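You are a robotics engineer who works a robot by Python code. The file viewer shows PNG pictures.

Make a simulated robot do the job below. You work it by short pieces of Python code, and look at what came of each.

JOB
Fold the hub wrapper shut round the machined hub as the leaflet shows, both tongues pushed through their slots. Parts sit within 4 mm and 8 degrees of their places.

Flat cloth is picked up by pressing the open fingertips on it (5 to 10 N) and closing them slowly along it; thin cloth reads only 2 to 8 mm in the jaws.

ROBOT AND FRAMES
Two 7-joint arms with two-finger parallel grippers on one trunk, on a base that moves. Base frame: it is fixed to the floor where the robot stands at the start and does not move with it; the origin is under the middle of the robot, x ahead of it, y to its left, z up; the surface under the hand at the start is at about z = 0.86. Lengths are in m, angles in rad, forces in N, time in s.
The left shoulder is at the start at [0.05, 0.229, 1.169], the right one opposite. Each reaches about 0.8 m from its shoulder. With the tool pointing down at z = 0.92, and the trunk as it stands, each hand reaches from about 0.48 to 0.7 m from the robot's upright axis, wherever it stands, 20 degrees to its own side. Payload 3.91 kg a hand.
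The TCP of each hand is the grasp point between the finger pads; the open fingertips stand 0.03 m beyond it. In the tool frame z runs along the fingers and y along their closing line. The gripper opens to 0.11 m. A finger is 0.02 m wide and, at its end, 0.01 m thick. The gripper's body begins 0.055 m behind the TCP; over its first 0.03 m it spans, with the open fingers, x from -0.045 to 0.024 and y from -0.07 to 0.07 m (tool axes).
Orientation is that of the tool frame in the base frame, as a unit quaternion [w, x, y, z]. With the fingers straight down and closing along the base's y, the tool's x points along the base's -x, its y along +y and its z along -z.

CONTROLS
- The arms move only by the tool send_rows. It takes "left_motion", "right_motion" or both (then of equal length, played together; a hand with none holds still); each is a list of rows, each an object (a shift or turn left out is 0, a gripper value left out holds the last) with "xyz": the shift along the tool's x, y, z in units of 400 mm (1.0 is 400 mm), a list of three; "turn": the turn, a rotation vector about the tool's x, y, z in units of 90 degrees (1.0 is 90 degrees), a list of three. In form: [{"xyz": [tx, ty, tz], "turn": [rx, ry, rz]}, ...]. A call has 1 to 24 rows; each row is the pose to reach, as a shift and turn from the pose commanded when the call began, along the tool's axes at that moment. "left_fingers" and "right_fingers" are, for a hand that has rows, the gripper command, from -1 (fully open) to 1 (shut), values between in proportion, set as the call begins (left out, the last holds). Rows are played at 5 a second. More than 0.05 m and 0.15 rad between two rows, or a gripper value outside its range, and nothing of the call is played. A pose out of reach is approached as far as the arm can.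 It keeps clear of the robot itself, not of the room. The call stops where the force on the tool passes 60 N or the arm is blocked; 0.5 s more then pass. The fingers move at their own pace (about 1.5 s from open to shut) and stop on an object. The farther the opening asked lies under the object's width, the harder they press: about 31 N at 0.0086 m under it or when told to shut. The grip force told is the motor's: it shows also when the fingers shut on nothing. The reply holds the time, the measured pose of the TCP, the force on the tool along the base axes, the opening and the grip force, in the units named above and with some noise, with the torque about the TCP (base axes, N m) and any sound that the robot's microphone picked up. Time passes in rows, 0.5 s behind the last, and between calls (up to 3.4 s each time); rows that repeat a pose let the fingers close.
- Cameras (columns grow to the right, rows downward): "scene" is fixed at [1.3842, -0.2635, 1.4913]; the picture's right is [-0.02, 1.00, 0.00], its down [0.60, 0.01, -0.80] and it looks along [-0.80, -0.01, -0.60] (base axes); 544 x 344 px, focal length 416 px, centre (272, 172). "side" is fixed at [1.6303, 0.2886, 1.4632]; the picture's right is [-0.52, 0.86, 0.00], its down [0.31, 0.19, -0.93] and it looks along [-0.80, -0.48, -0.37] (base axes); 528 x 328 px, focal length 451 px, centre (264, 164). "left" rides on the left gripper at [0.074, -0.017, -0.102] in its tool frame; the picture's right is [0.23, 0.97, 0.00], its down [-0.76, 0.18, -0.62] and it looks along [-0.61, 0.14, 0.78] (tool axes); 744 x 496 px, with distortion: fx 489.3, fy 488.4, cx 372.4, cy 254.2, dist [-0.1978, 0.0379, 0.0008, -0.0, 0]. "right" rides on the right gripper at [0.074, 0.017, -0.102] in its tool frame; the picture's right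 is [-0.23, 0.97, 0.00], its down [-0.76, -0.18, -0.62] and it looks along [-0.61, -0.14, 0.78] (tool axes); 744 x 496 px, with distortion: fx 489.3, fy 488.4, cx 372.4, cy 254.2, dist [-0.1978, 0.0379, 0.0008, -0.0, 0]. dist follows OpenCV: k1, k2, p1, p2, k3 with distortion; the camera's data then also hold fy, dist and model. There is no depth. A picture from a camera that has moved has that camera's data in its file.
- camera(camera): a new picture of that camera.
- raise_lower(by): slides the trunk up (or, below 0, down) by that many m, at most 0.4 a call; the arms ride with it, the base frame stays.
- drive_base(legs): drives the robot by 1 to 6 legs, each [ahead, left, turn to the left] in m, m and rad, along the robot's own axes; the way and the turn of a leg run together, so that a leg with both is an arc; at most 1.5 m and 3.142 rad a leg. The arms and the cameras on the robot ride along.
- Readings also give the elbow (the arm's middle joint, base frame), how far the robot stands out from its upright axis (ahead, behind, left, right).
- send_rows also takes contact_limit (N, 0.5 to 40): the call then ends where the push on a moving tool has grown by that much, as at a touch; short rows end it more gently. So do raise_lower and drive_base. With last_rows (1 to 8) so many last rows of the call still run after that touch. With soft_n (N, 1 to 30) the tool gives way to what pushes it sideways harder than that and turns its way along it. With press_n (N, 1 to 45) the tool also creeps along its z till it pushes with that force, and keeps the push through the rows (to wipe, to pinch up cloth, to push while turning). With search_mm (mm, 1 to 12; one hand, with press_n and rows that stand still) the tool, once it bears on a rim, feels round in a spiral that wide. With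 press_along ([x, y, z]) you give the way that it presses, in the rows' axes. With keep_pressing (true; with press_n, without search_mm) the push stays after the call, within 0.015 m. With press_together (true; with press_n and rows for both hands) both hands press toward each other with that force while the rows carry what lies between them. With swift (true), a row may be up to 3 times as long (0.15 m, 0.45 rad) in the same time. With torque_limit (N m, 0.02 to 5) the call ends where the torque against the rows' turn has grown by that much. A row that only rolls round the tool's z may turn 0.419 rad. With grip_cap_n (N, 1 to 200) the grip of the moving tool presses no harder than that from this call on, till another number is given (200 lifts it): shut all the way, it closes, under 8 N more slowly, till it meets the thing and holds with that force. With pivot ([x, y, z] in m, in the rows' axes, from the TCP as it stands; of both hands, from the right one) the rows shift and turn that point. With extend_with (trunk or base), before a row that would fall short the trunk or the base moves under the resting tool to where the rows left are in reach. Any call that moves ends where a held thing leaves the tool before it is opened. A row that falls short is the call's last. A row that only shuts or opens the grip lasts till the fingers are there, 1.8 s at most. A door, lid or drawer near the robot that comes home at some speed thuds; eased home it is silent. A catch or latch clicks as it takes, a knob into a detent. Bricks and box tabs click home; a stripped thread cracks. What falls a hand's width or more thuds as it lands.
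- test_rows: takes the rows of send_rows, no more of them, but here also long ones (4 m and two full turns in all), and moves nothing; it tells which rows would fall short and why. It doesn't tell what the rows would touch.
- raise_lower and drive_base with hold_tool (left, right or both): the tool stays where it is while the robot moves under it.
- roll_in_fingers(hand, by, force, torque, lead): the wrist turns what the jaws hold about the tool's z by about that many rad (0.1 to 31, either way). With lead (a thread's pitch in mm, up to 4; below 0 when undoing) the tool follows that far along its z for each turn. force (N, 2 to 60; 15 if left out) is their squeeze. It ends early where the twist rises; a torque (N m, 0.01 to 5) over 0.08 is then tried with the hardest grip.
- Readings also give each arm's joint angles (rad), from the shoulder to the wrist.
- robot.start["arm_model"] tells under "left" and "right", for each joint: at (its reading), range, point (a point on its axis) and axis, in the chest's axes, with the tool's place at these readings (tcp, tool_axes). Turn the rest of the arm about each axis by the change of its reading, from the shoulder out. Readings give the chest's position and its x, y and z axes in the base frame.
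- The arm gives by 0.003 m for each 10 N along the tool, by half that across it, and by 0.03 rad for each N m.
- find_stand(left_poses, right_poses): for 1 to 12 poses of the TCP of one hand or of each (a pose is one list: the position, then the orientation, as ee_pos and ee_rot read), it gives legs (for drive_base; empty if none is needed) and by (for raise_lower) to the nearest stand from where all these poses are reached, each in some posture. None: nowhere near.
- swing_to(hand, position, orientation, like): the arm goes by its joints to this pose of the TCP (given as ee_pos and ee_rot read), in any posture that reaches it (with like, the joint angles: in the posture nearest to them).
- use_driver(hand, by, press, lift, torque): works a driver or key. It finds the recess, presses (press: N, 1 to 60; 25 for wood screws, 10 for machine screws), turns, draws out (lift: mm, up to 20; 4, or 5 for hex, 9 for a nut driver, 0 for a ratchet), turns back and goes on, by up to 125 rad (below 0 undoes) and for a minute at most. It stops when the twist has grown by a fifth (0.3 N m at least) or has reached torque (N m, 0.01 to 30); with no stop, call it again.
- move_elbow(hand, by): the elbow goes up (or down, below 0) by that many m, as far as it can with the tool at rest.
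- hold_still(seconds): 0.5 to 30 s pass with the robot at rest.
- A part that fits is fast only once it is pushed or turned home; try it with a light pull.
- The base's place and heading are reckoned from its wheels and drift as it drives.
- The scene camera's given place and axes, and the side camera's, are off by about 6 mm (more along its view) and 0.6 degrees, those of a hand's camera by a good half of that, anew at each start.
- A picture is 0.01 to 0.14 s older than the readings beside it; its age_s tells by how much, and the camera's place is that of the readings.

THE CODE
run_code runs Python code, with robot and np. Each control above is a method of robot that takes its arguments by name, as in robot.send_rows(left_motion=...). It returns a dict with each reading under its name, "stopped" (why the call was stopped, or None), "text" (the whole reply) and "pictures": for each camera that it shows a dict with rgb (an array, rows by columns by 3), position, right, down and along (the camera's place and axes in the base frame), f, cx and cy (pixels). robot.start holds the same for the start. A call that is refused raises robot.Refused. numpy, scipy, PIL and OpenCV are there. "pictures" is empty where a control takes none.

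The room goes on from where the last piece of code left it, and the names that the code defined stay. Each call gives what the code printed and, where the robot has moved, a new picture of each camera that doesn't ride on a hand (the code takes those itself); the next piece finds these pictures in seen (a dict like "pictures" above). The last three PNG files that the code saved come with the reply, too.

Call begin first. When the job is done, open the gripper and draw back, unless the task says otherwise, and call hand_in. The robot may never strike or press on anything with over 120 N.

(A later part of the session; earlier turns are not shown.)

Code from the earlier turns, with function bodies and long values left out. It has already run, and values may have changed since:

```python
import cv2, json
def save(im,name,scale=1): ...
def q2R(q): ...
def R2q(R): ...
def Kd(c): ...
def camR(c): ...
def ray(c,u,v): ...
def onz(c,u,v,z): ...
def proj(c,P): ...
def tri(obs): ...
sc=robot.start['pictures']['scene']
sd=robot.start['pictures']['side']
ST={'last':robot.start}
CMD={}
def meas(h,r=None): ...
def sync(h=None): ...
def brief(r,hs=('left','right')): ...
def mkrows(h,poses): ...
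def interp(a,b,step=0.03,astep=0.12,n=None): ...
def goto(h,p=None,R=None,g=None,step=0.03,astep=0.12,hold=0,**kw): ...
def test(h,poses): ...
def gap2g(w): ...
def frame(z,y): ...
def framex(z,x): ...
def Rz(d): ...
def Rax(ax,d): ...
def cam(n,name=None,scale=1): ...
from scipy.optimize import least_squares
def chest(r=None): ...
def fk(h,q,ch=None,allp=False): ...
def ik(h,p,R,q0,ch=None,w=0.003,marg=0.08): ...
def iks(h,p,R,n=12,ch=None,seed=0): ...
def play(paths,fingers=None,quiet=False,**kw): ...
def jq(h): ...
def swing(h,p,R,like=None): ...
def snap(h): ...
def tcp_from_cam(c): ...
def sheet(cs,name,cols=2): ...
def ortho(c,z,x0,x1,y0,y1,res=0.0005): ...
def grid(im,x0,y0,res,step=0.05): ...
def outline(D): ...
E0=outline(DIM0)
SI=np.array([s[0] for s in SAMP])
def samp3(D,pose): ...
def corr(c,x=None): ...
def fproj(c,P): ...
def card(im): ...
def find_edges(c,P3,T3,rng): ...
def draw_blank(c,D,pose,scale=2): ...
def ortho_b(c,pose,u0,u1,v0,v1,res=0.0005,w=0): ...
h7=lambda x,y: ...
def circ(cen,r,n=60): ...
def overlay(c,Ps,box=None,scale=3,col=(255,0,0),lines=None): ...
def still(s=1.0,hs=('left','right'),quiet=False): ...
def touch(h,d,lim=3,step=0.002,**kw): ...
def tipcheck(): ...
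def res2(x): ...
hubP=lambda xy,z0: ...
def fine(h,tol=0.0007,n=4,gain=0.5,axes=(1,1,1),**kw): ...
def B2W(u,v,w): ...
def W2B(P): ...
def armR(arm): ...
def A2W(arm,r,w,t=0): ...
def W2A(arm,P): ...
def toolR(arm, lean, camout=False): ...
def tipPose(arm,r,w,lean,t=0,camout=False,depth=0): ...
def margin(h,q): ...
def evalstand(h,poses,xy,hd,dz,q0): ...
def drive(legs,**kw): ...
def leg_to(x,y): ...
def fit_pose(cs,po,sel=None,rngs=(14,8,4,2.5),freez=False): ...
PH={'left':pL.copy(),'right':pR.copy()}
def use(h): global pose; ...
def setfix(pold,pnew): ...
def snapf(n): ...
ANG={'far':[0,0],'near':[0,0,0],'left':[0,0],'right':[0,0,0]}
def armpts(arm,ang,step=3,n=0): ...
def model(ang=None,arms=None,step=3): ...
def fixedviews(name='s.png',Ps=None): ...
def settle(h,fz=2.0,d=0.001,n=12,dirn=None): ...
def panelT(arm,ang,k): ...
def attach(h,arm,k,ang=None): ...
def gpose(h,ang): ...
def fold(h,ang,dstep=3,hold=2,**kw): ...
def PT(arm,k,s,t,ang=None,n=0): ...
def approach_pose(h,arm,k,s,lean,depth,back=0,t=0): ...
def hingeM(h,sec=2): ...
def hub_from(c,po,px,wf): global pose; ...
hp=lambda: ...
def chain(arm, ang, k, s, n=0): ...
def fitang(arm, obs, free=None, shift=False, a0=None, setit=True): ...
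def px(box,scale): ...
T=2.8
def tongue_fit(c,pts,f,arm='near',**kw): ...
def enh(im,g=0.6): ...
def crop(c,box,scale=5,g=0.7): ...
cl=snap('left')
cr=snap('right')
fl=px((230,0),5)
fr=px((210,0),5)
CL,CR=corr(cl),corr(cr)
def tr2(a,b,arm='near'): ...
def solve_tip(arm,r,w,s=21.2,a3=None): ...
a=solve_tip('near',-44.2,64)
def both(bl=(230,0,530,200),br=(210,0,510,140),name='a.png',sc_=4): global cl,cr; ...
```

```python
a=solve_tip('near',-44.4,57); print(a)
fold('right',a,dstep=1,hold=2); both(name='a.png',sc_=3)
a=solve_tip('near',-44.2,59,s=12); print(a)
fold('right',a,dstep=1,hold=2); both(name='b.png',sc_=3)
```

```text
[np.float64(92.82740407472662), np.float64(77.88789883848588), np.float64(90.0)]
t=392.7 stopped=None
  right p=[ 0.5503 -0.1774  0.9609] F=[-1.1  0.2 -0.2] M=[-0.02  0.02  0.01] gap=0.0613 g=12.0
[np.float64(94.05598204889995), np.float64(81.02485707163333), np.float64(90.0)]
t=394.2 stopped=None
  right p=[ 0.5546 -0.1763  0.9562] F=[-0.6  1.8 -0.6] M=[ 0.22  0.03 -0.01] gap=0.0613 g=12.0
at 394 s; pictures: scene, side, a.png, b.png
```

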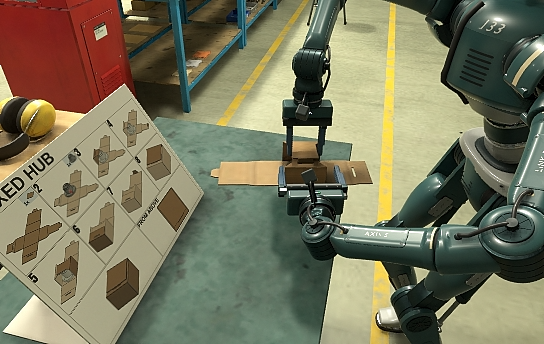

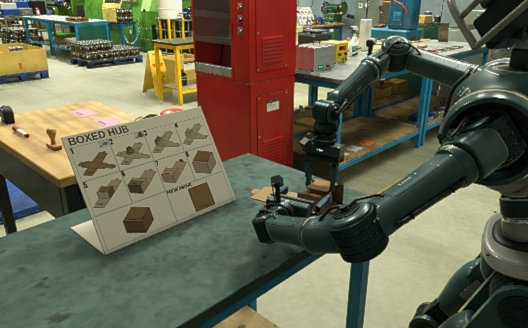

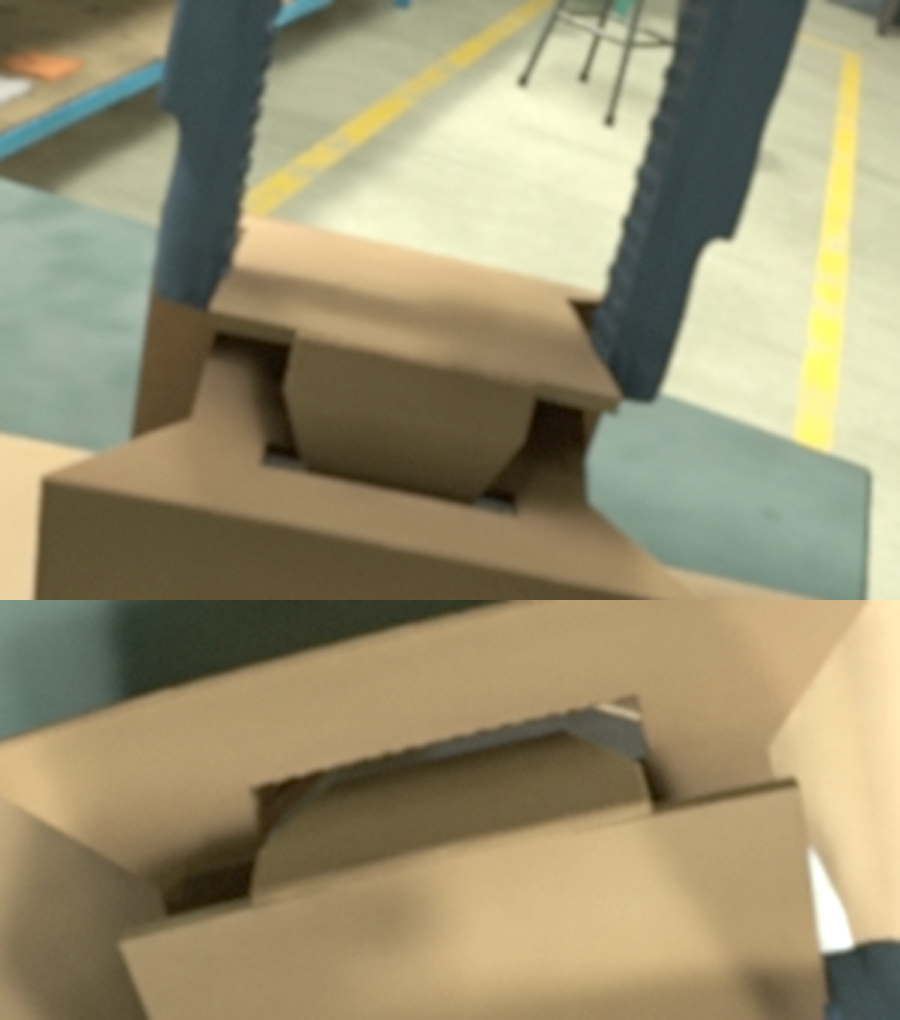

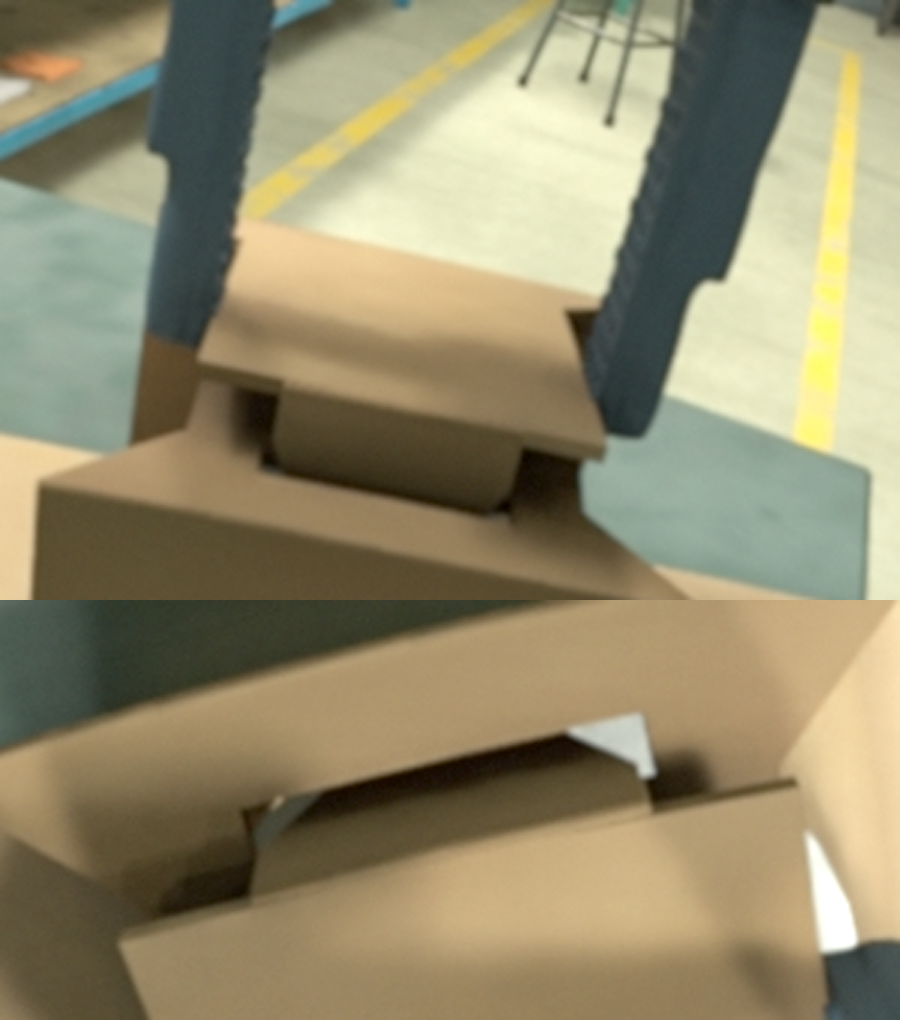

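```python
for a in ([100,76,90],[106,70.5,90],[112,64.5,90]):
    r=fold('right',a,dstep=1.5,hold=2)
    if r.get('bad') or np.linalg.norm(r['right_force'])>7: break
still(1.5,['right'])
both((200,0,560,260),(180,0,540,200),'a.png',3)
for a in ([102,74.5,90],[90.5,85.5,90]):
    r=fold('right',a,dstep=1.5,hold=2)
    if r.get('bad') or np.linalg.norm(r['right_force'])>7: break
both((200,0,560,260),(180,0,540,200),'b.png',3)
```

```text
t=395.5 stopped=None
  right p=[ 0.5625 -0.175   0.956 ] F=[-0.1  0.3  1.8] M=[-0.04  0.1   0.01] gap=0.0613 g=11.9
t=396.8 stopped=None
  right p=[ 0.5696 -0.1762  0.9533] F=[-1.1 -0.3  2.3] M=[-0.04  0.12  0.02] gap=0.0613 g=11.9
t=398.1 stopped=None
  right p=[ 0.5735 -0.1759  0.9508] F=[-2.5  0.   1.6] M=[-0.01  0.2   0.04] gap=0.0613 g=12.3
t=399.6 stopped=None
  right p=[ 0.5737 -0.1759  0.9508] F=[-3.   0.5  2.3] M=[-0.02  0.23 -0.01] gap=0.0613 g=11.8
t=401.5 stopped=None
  right p=[ 0.5649 -0.177   0.9546] F=[-0.3  2.6  0.6] M=[ 0.    0.06 -0.05] gap=0.0613 g=11.9
t=403.6 stopped=None
  right p=[ 0.5525 -0.1769  0.9563] F=[0.2 0.4 0.4] M=[ 0.   -0.02  0.03] gap=0.0613 g=11.7
at 404 s; pictures: scene, side, a.png, b.png
```

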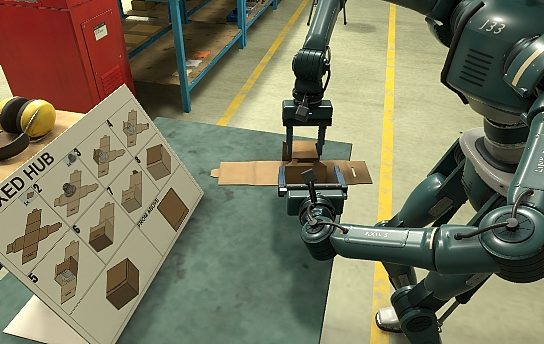

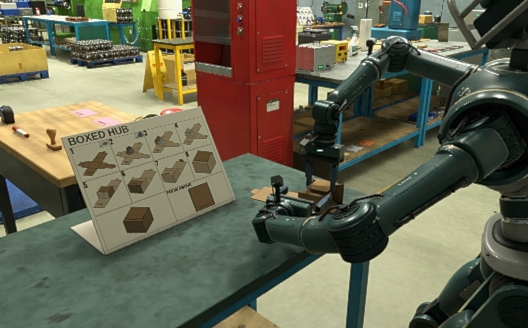

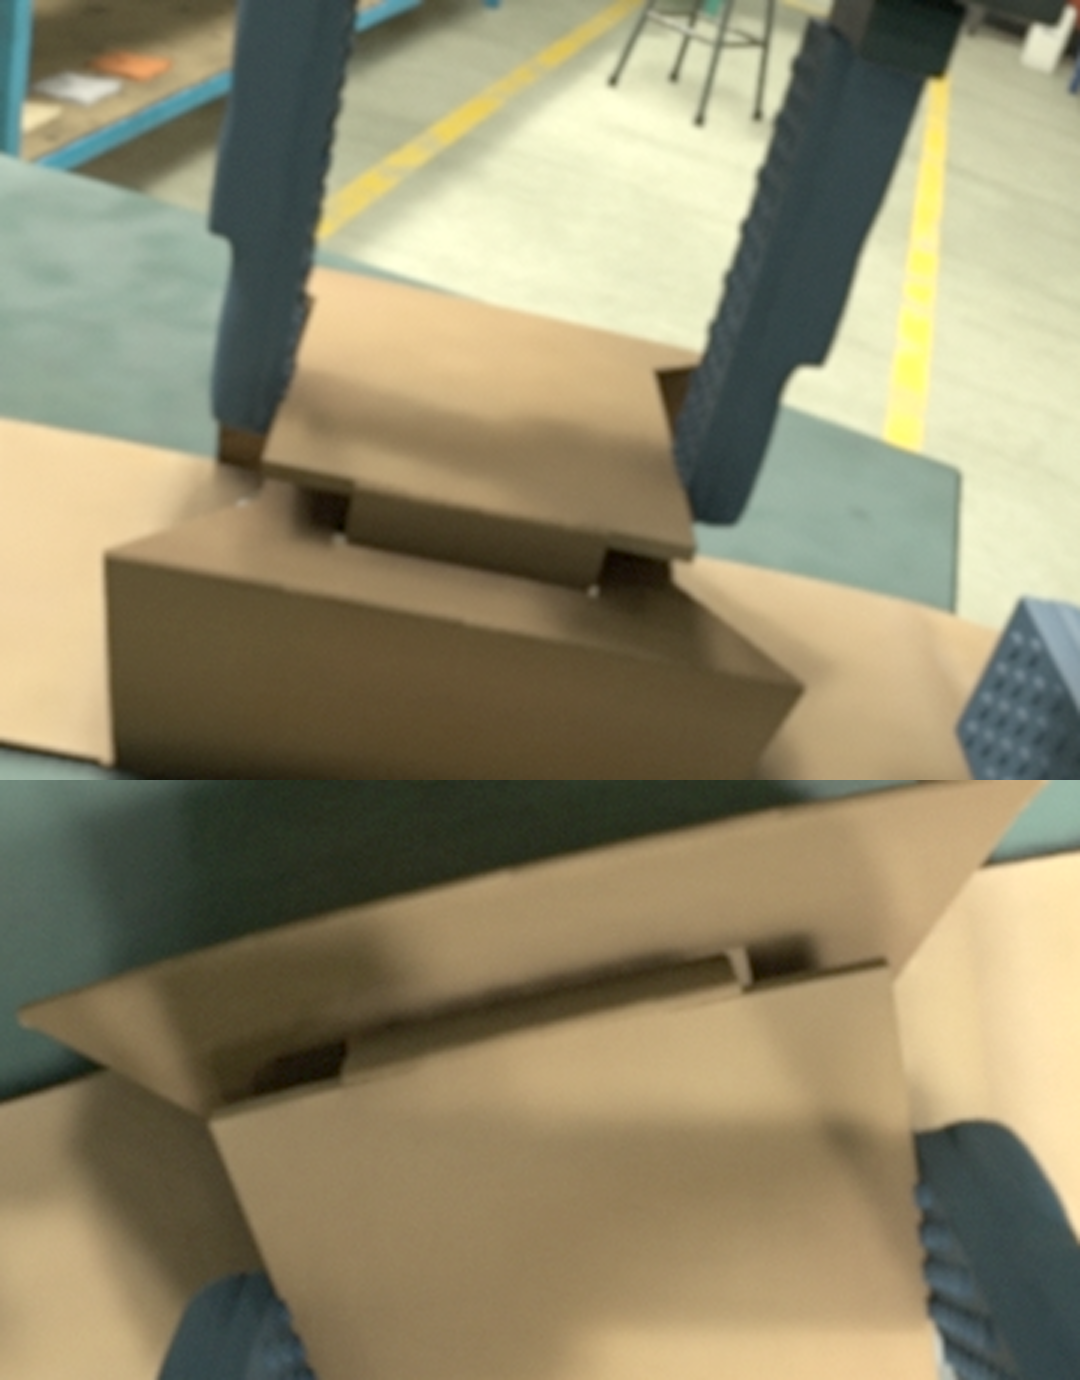

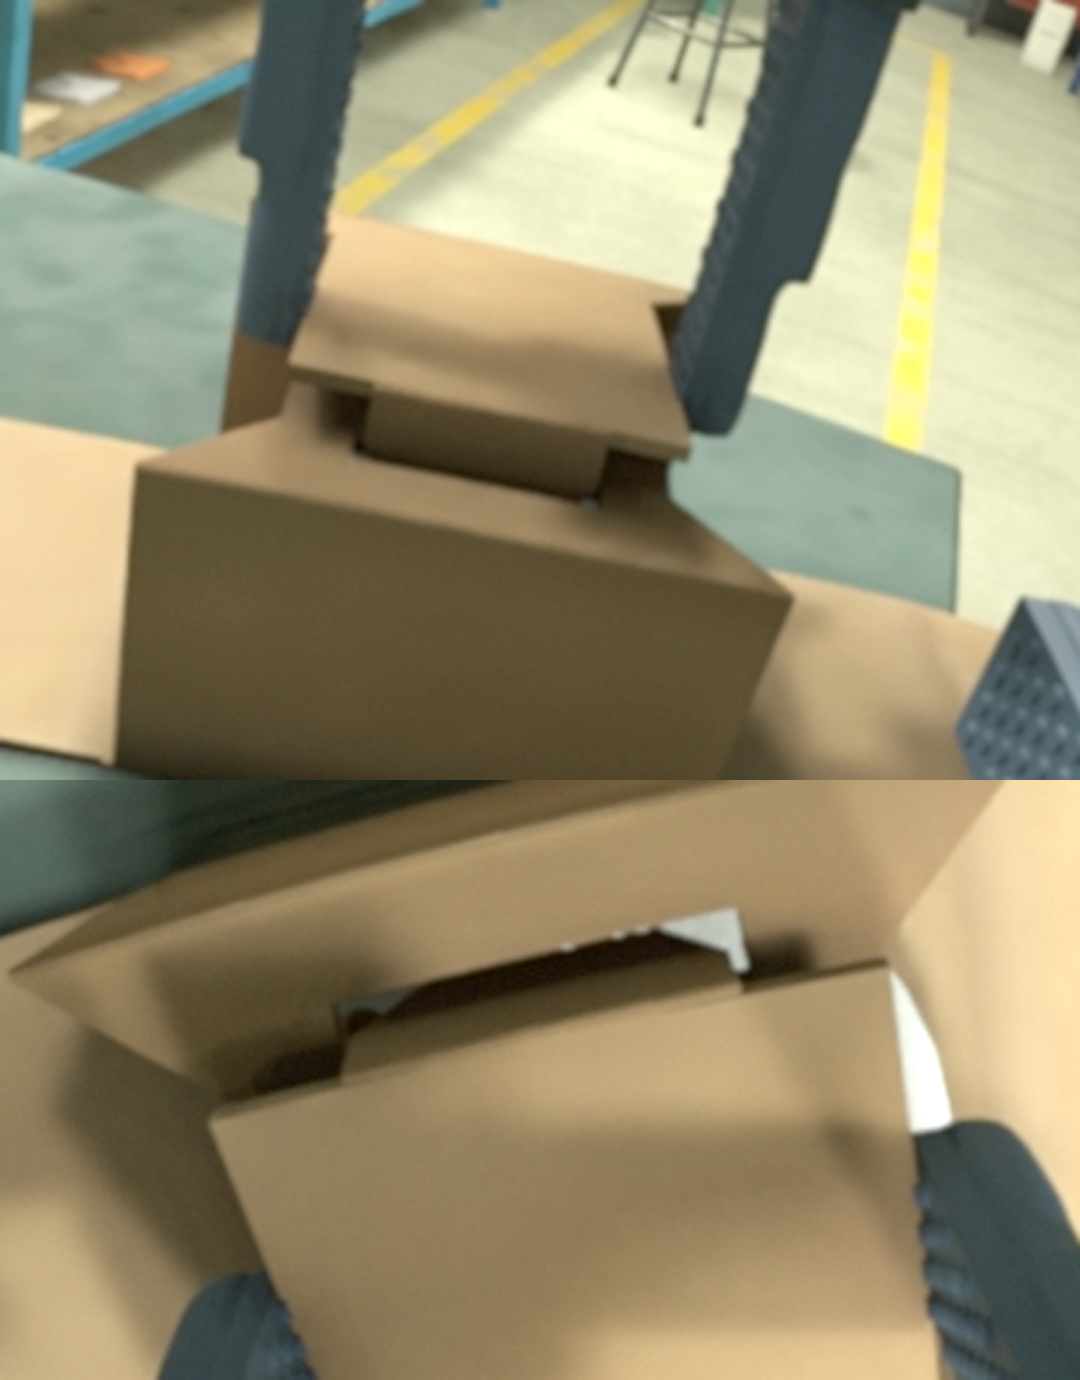

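```python
fold('right',[90.5,87,90],dstep=1,hold=2)
goto('right',g=gap2g(0.078),hold=5); still(1,quiet=True)
both((200,0,560,260),(180,0,540,200),'a.png',3)
use('right')
goto('right',*tipPose('near',-10,95,0),step=0.01)
goto('right',*tipPose('near',-27,90,0),g=1,hold=8,grip_cap_n=10)
both((200,0,560,260),(180,0,540,200),'b.png',3)
```

```text
t=404.5 stopped=None
  right p=[ 0.5529 -0.1779  0.9551] F=[-0.1  0.5  0.2] M=[-0.01 -0.03 -0.03] gap=0.0613 g=11.6
t=406.3 stopped=None
  right p=[ 0.5532 -0.1778  0.9551] F=[ 0.4 -0.5 -0.5] M=[-0.01 -0.04  0.01] gap=0.0780 g=0.0
t=408.6 stopped=None
  right p=[ 0.555  -0.1773  0.9866] F=[0.  0.3 0.4] M=[ 0.02  0.01 -0.01] gap=0.0780 g=0.0
t=410.8 stopped=None
  right p=[ 0.573 -0.176  0.981] F=[-0.3  0.5 -0.8] M=[-0.01  0.02 -0.01] gap=0.0468 g=0.0
at 411 s; pictures: scene, side, a.png, b.png
```

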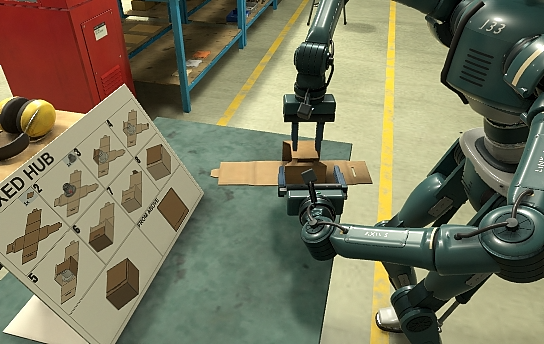

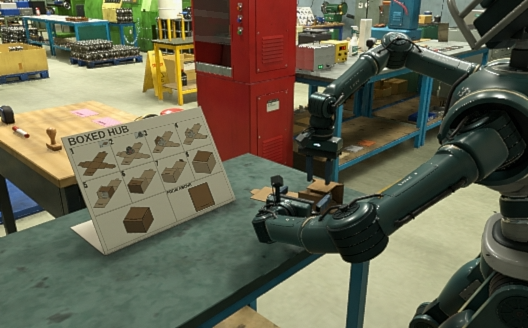

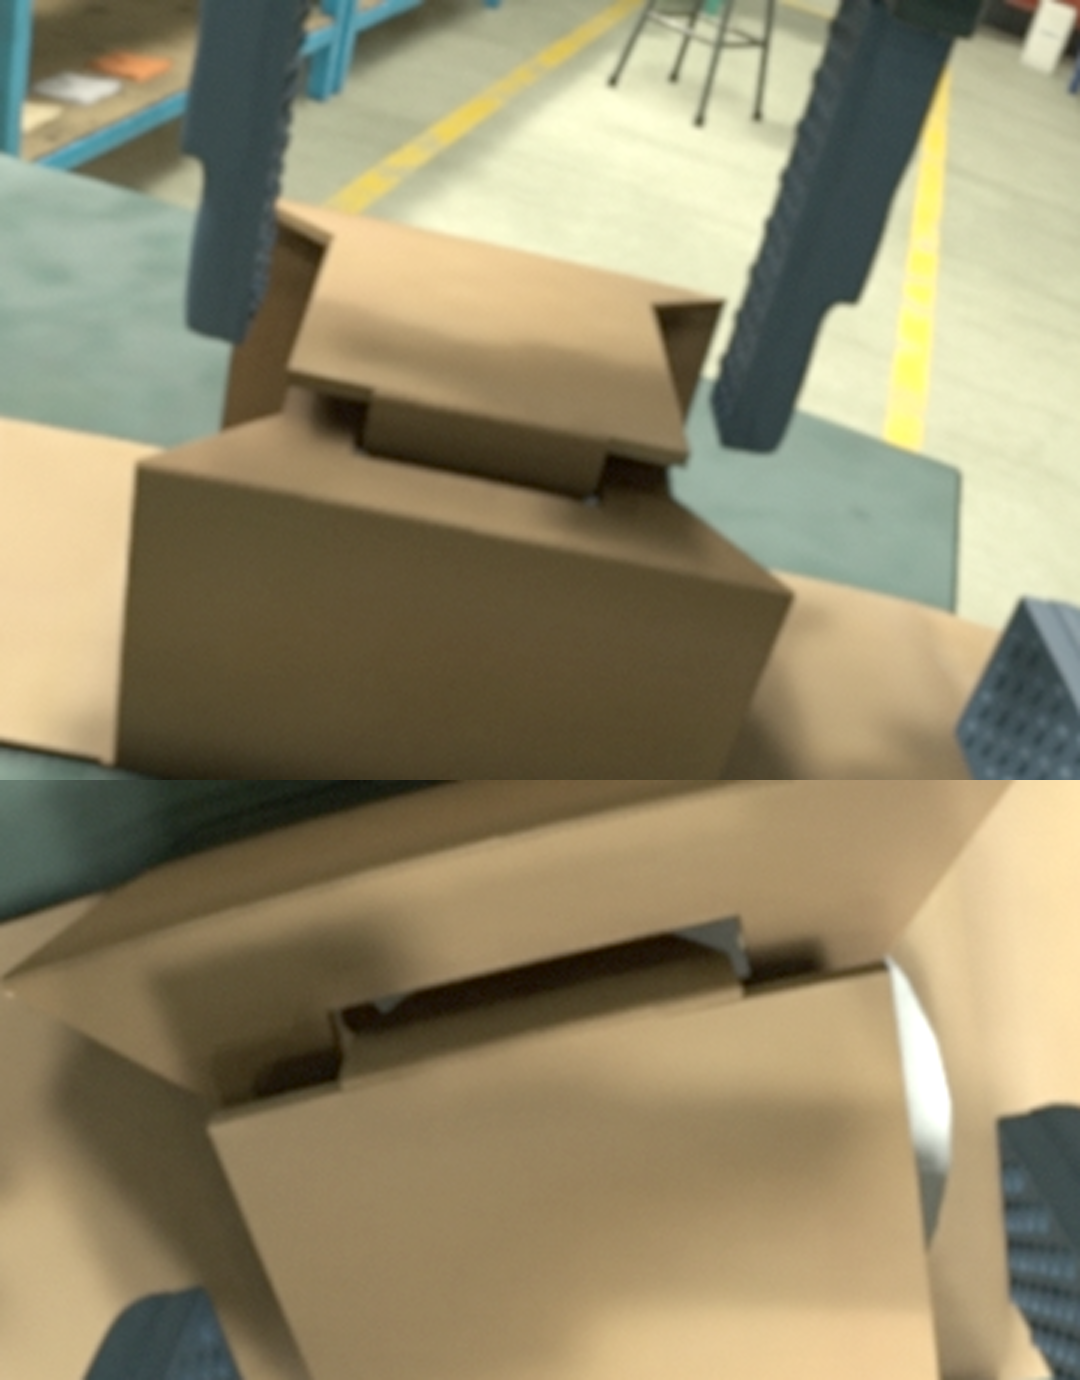

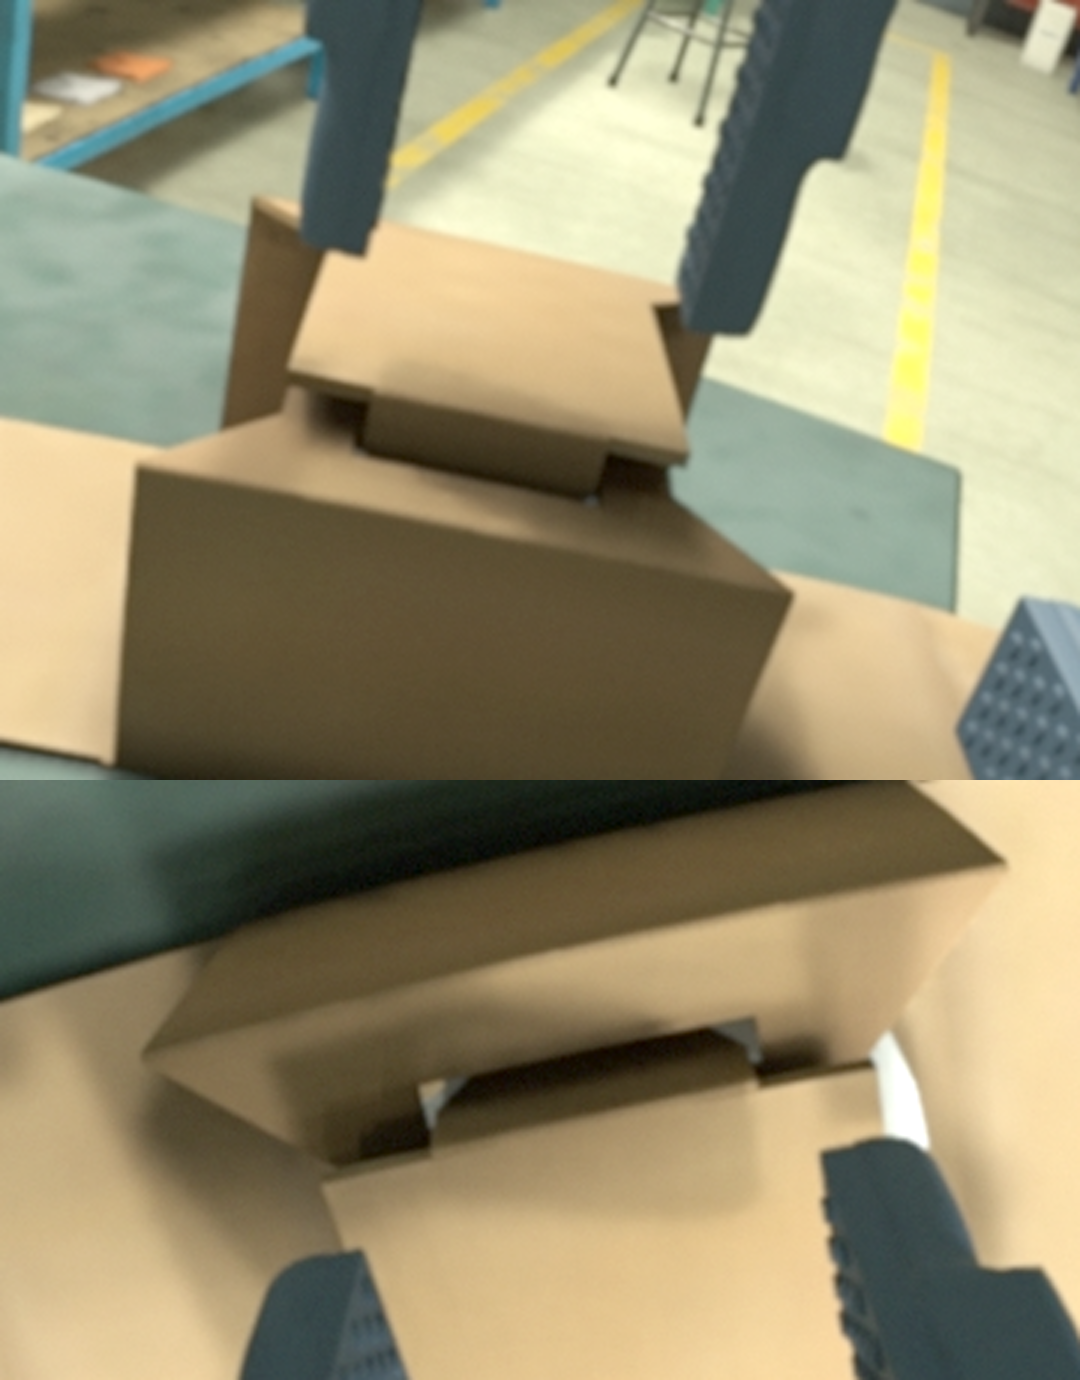

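```python
goto('right',*tipPose('near',-29,80,0),g=1,hold=6,grip_cap_n=200)
goto('right',*tipPose('near',-29,73,0),step=0.003,hold=1)
for i in range(12):
    r=goto('right',CMD['right'][0]+[0,0,-0.0013],hold=2,quiet=True); p,Rm=meas('right')
    print(np.round(W2A('near',p+Rm[:,2]*0.03),1),r['right_force'])
    if r['right_force'][2]>7 or 'click' in r['text']: break
print(r['text'])
both((200,0,560,260),(180,0,540,200),'a.png',3)
```

```text
t=414.6 stopped=None
  right p=[ 0.5746 -0.1762  0.9721] F=[ 0.2 -0.2  0.6] M=[-0.01 -0.03  0.04] gap=0.0003 g=24.3
t=415.5 stopped=None
  right p=[ 0.5731 -0.1767  0.9649] F=[-0.2  0.   0. ] M=[0.   0.01 0.02] gap=0.0003 g=24.0
[-29.7  -0.3  70.8] [-0.4, 0.6, -0.3]
[-29.8   1.   70.3] [-0.2, 1.0, 0.4]
[-29.4   0.7  69.4] [0.5, 0.6, 0.6]
  TXT: heard: click
[-30.4   0.5  67.1] [1.6, 0.4, 1.7]
time_s: 418.3
left_ee_pos: [0.6771, -0.1697, 0.95]
left_ee_rot: [-0.694, -0.028, 0.719, -0.025]
left_force: [-0.2, -0.8, 0.0]
left_mean force: [-0.24, -0.11, -0.01]
left_moment: [0.01, -0.01, 0.0]
left_finger_gap: 0.1101
left_grip_force: 0.1
left_joint angles: [0.923, 0.909, -1.403, 1.438, -0.154, 1.031, -2.005]
left_elbow: [0.9821, 0.0944, 1.0743]
right_ee_pos: [0.5751, -0.175, 0.9596]
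right_ee_rot: [0.0, 0.999, 0.037, 0.003]
right_force: [1.6, 0.4, 1.7]
right_mean force: [0.52, -0.23, 0.95]
right_moment: [0.03, -0.02, -0.02]
right_finger_gap: 0.0003
right_grip_force: 24.2
right_joint angles: [1.862, 0.003, -2.121, 1.412, -1.15, 1.101, -0.354]
right_elbow: [0.319, -0.082, 1.279]
right joints allow a turn about the tool's z of: [3.665, -2.618]
trunk travel left (down, up): [-0.418, 0.085]
robot x, y, heading: [0.5086, 0.2817, -1.506]
stands out: [0.529, 0.295, 0.526, 0.295]
chest position: [0.5077, 0.2807, 1.1973]
chest axes: [[0.0667, -0.9978, 0.0001], [0.9978, 0.0667, -0.0001], [0.0, 0.0001, 1.0]]
heard: click
at 418 s; pictures: scene, side, a.png
```

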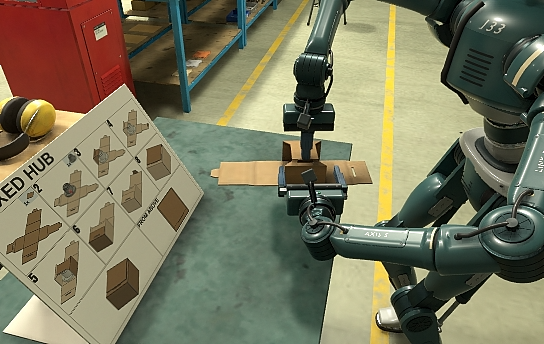

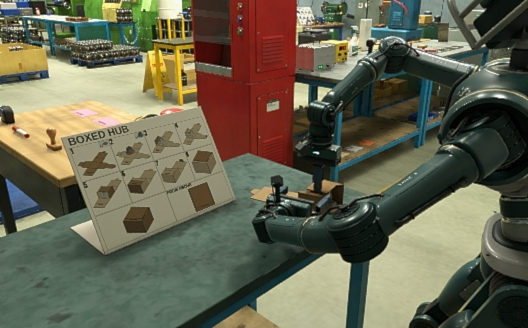

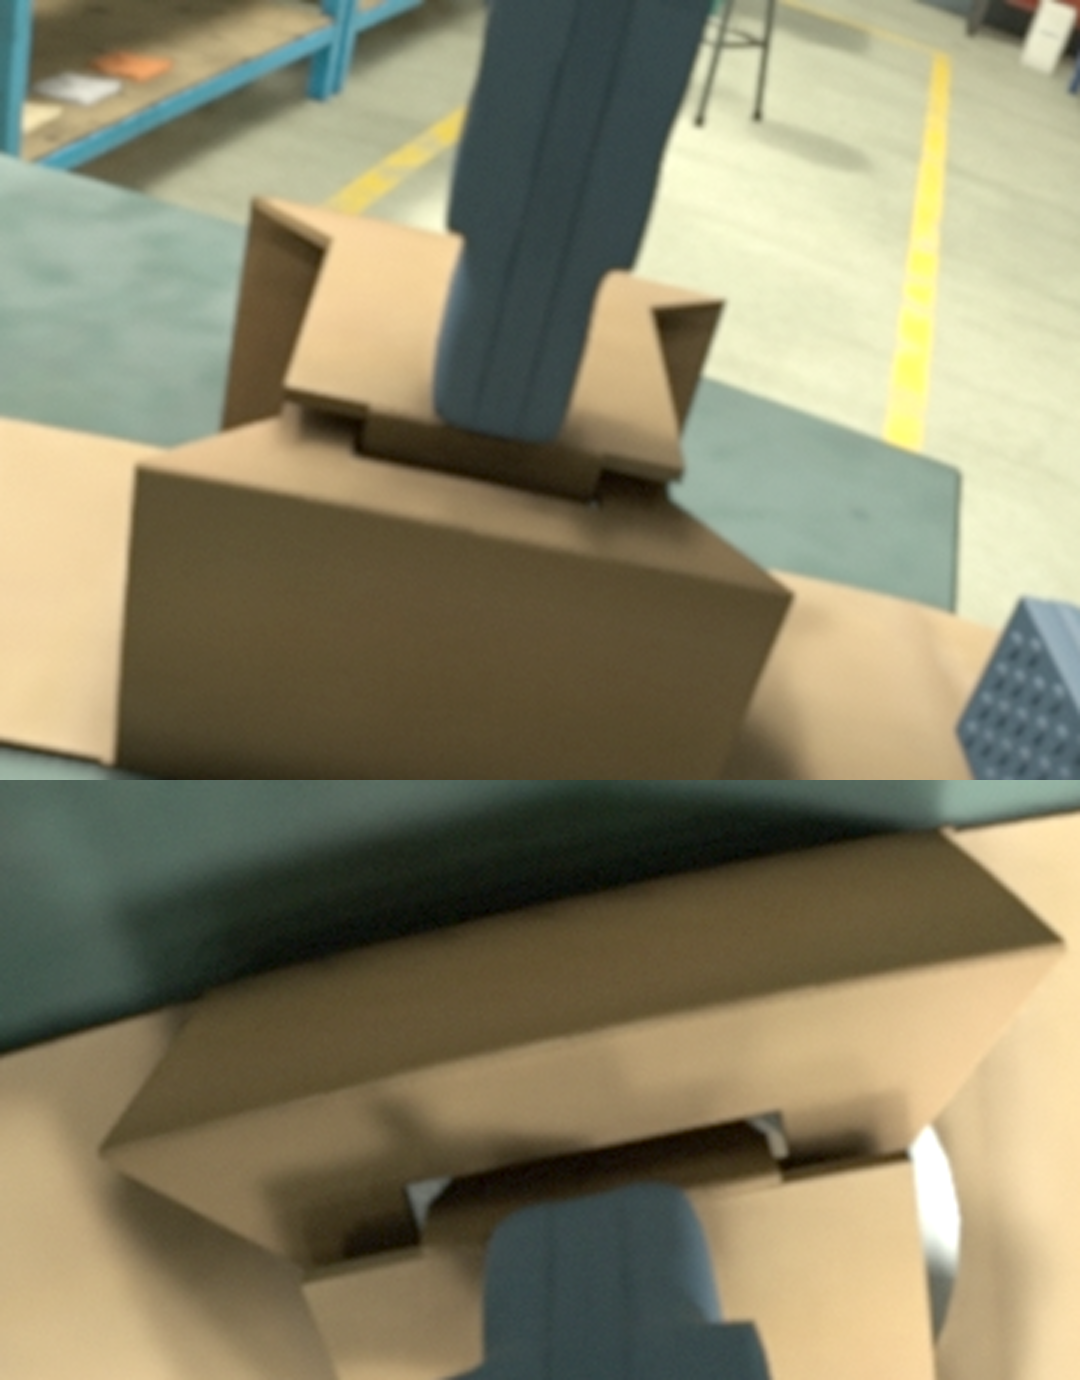

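```python
for i in range(6):
    r=goto('right',CMD['right'][0]+[0,0,-0.001],hold=2,quiet=True); p,Rm=meas('right'); tip=W2A('near',p+Rm[:,2]*0.03)
    print(np.round(tip,1),r['right_force'])
    if r['right_force'][2]>4.5 or tip[2]<62: break
both((200,0,560,260),(180,0,540,200),'a.png',3)
goto('right',*tipPose('near',-25,90,0),step=0.006); still(1,quiet=True)
goto('right',*tipPose('near',40,140,-40),g=-1,hold=2)
cl=snap('left'); cr=snap('right')
selO=np.array([abs(E0[i].mean(0)[1])>0.06 for i in SI])
PH['right']=fit_pose([cr],PH['right'],sel=selO,rngs=(8,4,2.5)); use('right')
ANG['far']=[90,90];ANG['near']=[90,90,90]
save(overlay(cr,np.vstack([armpts('near',ANG['near'],n=-T),armpts('far',ANG['far'],n=-T),model(arms=['left','right'])]),None,2),'b.png'); save(crop(cl,(200,0,560,260),3),'c.png')
```

```text
[-29.6   0.3  66.1] [0.8, 0.7, 1.7]
[-28.9   0.6  65.5] [0.1, 0.2, 2.1]
[-29.1   0.3  64.9] [1.3, -0.8, 2.0]
[-28.9   1.3  64.1] [-0.1, 0.4, 1.9]
[-29.5   0.7  63. ] [0.7, -0.9, 1.3]
[-29.2  -0.5  63.5] [2.1, 0.3, 3.4]
t=423.9 stopped=None
  right p=[ 0.5696 -0.1764  0.981 ] F=[-0.2  0.   0.5] M=[ 0.   -0.02  0.01] gap=0.0003 g=23.8
t=426.7 stopped=None
  right p=[ 0.4856 -0.181   1.0259] F=[ 0.3 -0.3  0.8] M=[0.   0.02 0.02] gap=0.1099 g=0.1
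fit [ 0.5457 -0.1753  0.8635  3.9359] med 0.33 [118]
at 427 s; pictures: scene, side, a.png, b.png, c.png
```

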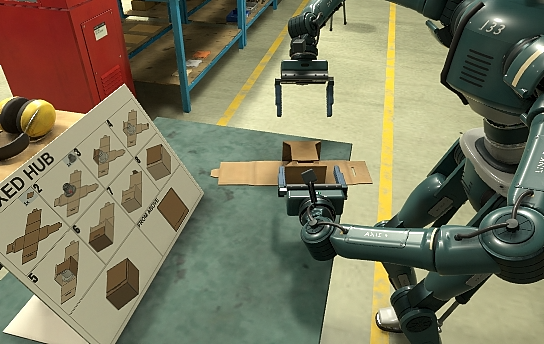

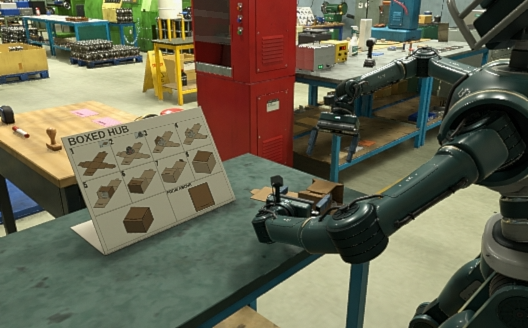

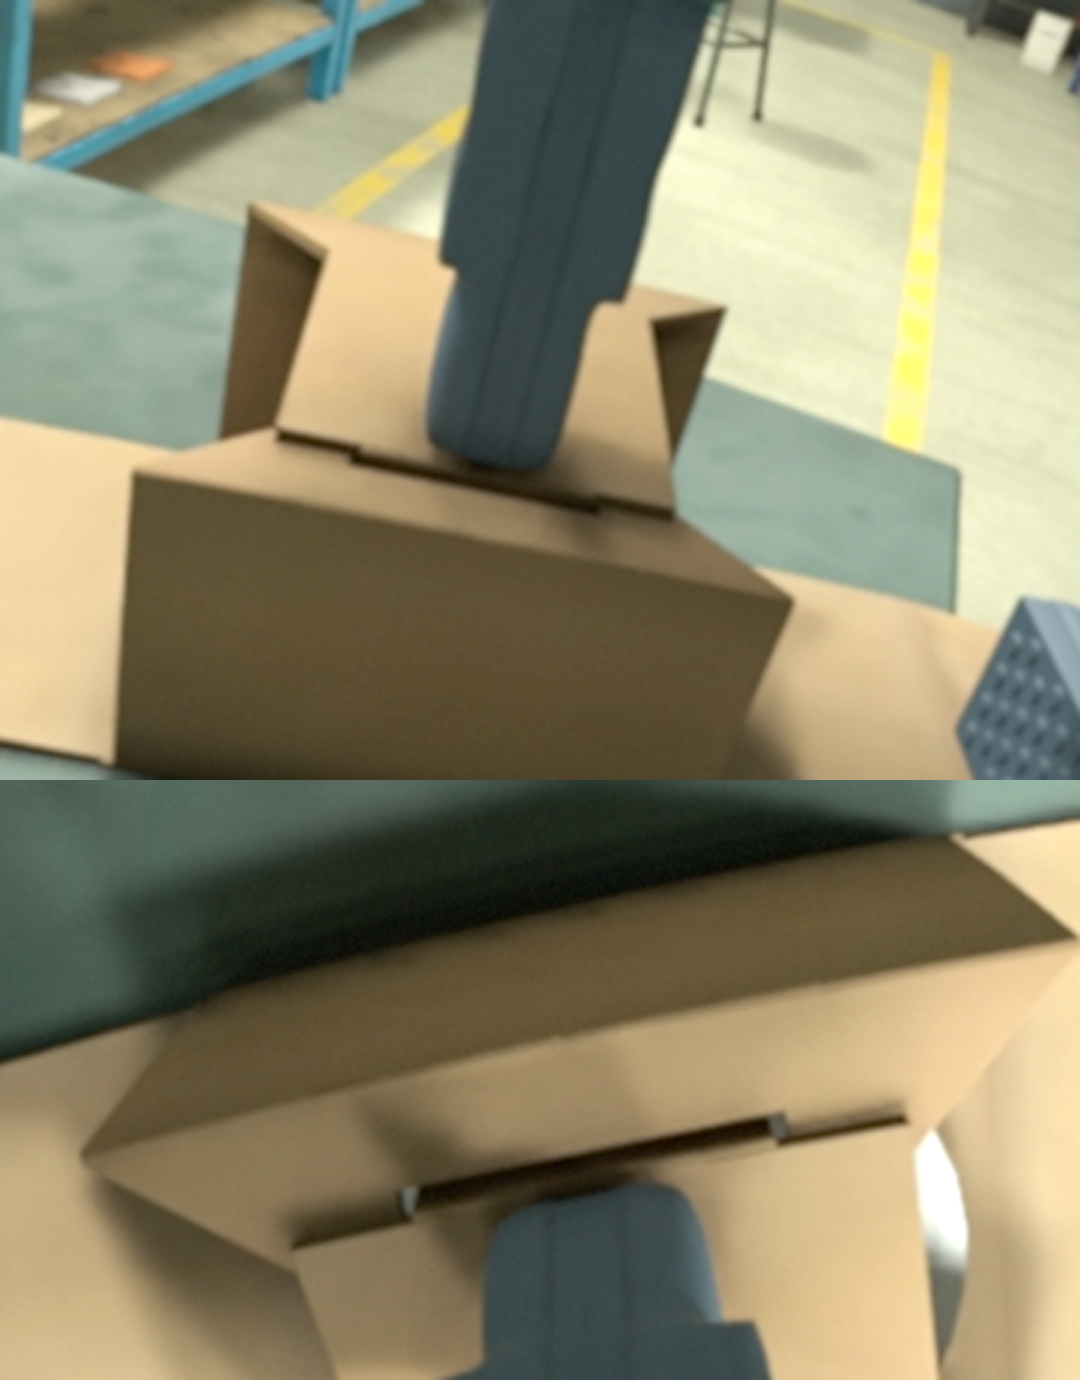

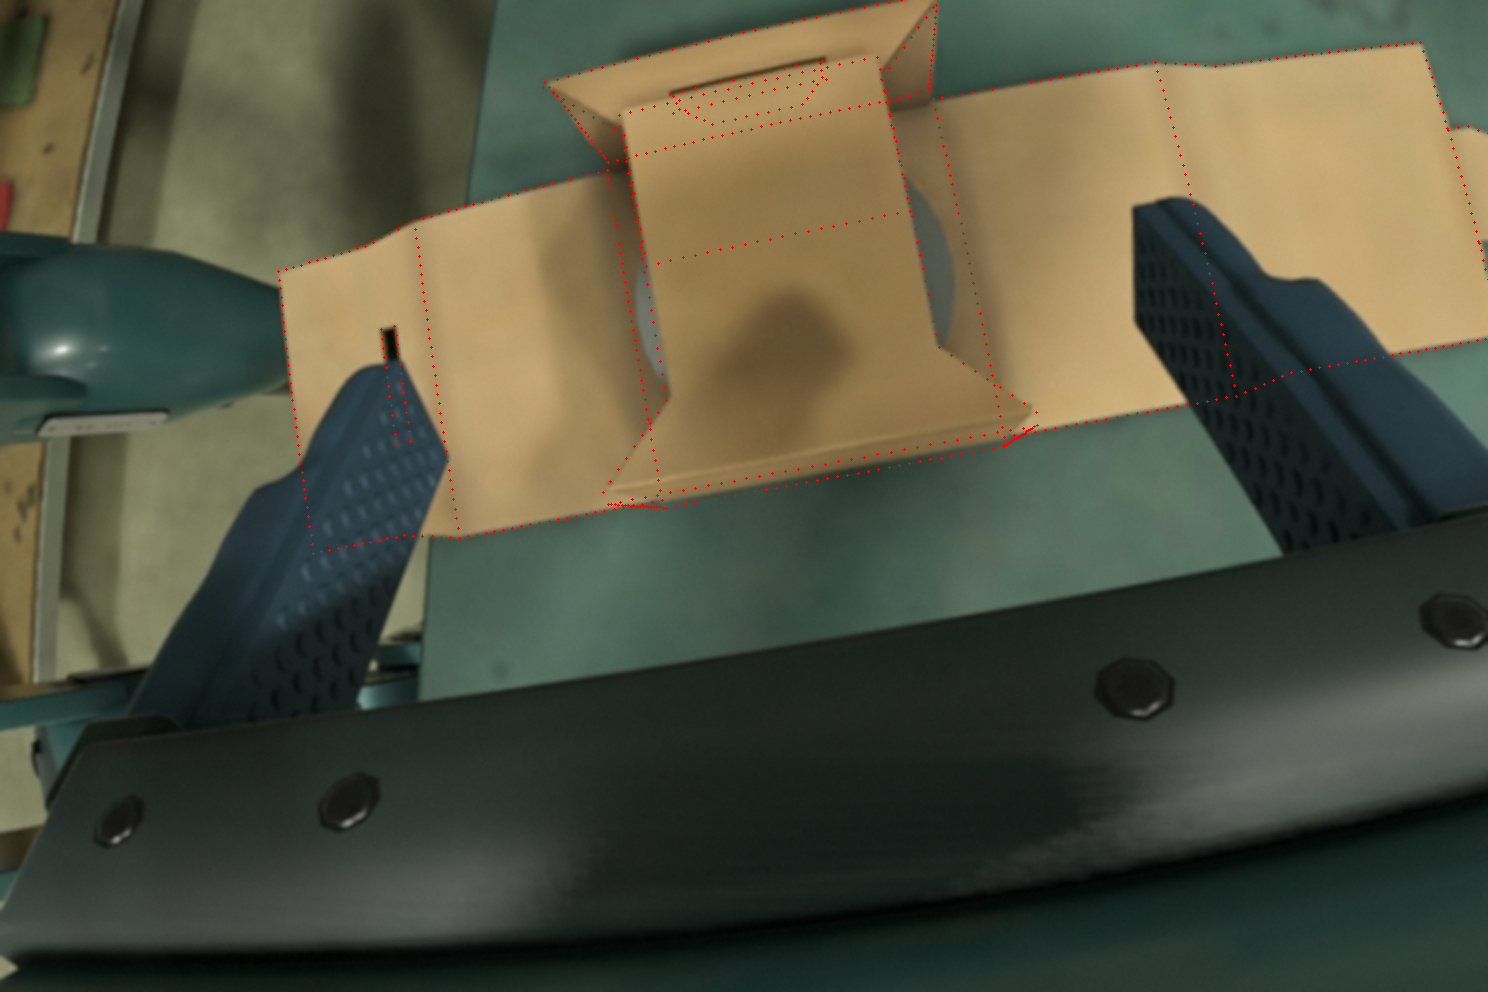

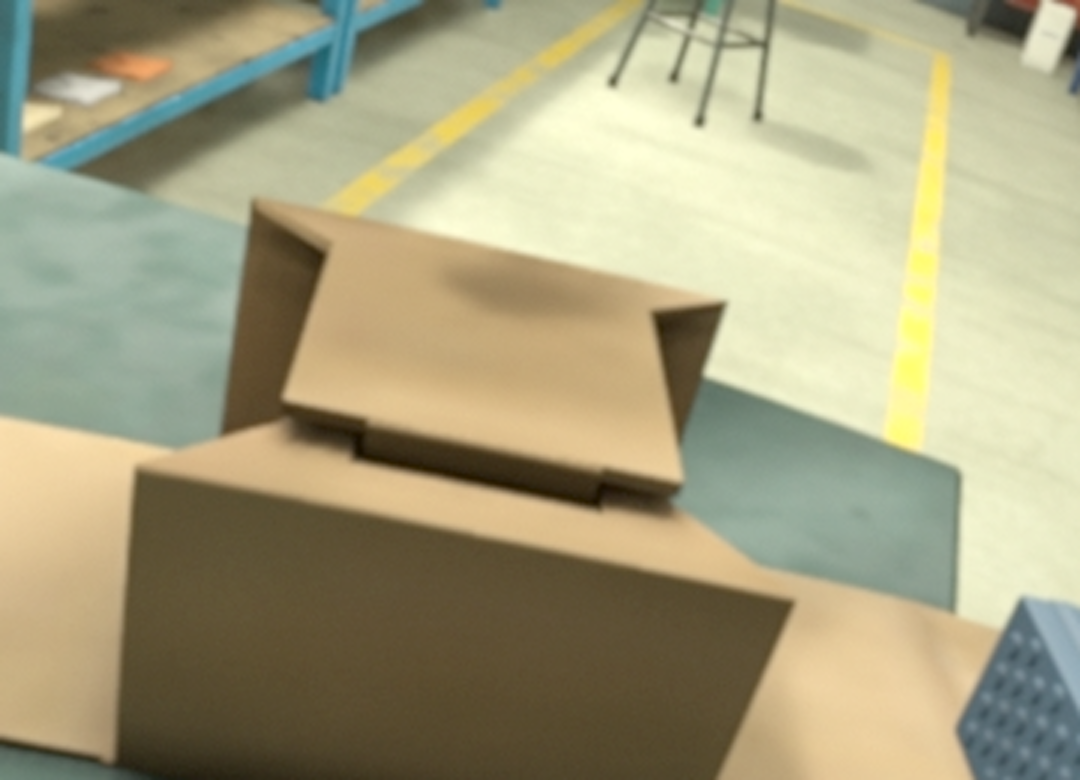

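```python
use('left'); goto('left',*tipPose('far',170,150,-70)); goto('left',*tipPose('far',210,230,0,t=60))
use('right'); goto('right',*tipPose('near',210,230,0,t=-60))
r=robot.raise_lower(by=0.03); ST['last']=r; sync()
# red cabinet's nearest vertical edge from the two fixed cameras (start frame)
o1,r1=ray(sc,129,50); o2,r2=ray(sd,293,100); ab=np.linalg.solve(np.c_[r1[:2],-r2[:2]],(o2-o1)[:2]); print('cabinet edge',o1+ab[0]*r1)
o1,r1=ray(sc,88,60); o2,r2=ray(sd,250,100); ab=np.linalg.solve(np.c_[r1[:2],-r2[:2]],(o2-o1)[:2]); print('cabinet edge2',o1+ab[0]*r1)
drive([leg_to(0.505,0.325)])
drive([leg_to(0.02,0.325)])
drive([[0,0,np.radians(-10)-ST['last']['robot x, y, heading'][2]]])
```

```text
t=428.0 stopped=None
  left p=[ 0.7418 -0.1649  1.02  ] F=[ 0.2 -0.4  0. ] M=[ 0.01 -0.03  0.  ] gap=0.1101 g=0.0
t=430.7 stopped=None
  left p=[ 0.7486 -0.1045  1.1205] F=[0.1 0.  0. ] M=[ 0.02  0.02 -0.03] gap=0.1101 g=0.1
t=432.7 stopped=None
  right p=[ 0.3324 -0.1312  1.1209] F=[-0.5  0.3 -0.7] M=[ 0.   -0.03  0.  ] gap=0.1099 g=0.1
cabinet edge [-1.4525 -1.3129  0.4346]
cabinet edge2 [-0.913  -1.3637  0.575 ]
None [0.505, 0.3236, -1.503] [0.469, 0.295, 0.528, 0.516] [0.5028, 0.3238, 1.2295]
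None [0.019, 0.3307, -1.504] [0.469, 0.295, 0.527, 0.517] [0.0179, 0.3281, 1.2272]
None [0.0163, 0.3272, -0.187] [0.469, 0.295, 0.528, 0.516] [0.0186, 0.3274, 1.2287]
at 443 s; pictures: scene, side
```

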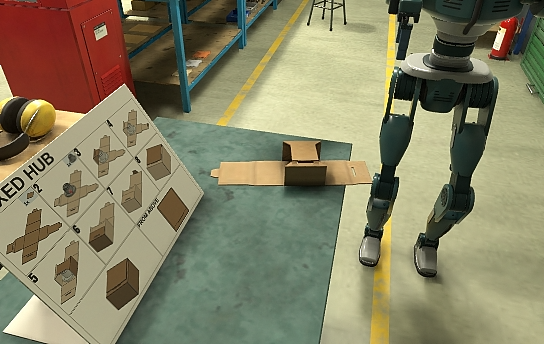

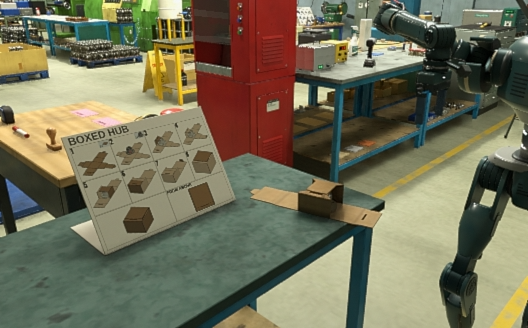

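```python
drive([leg_to(0.02,-0.085)])
pold=(PH['right']+PH['left'])/2; pold[3]=PH['right'][3]
use('right'); goto('right',*tipPose('right',200,200,-20))
use('left'); goto('left',*tipPose('left',60,190,-35),hold=2); cl=snap('left'); print(jq('left'))
goto('left',*tipPose('left',200,200,-20))
use('right'); goto('right',*tipPose('right',70,190,-35),hold=2); cr=snap('right'); print(jq('right'))
goto('right',*tipPose('right',180,220,-10))
use('left');save(overlay(cl,model(),None,1.5),'a.png');use('right');save(overlay(cr,model(),None,1.5),'b.png')
```

```text
None [0.0238, -0.0813, -0.183] [0.469, 0.295, 0.529, 0.515] [0.0219, -0.0821, 1.2289]
t=449.2 stopped=None
  right p=[ 0.5589 -0.3884  1.0914] F=[-0.5 -0.6 -0.6] M=[ 0.   -0.02 -0.01] gap=0.1099 g=0.0
t=451.2 stopped=None
  left p=[ 0.5357 -0.1016  1.075 ] F=[-0.1  0.2  0.5] M=[-0.02 -0.02 -0.01] gap=0.1101 g=0.0
[ 1.621  0.716 -1.63   1.693 -1.3    0.967 -0.417]
t=452.7 stopped=None
  left p=[0.5265 0.0303 1.0893] F=[ 0.4  0.4 -0.2] M=[-0.02  0.   -0.02] gap=0.1101 g=0.0
t=454.3 stopped=None
  right p=[ 0.5514 -0.2644  1.0782] F=[0.7 0.5 0.5] M=[ 0.06 -0.02  0.01] gap=0.1099 g=0.0
[ 1.703  0.476 -1.805  1.159 -0.806  1.251 -1.293]
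t=456.3 stopped=None
  right p=[ 0.558  -0.3619  1.1125] F=[ 0.4 -0.4  0. ] M=[0.   0.02 0.01] gap=0.1099 g=0.1
at 456 s; pictures: scene, side, a.png, b.png
```

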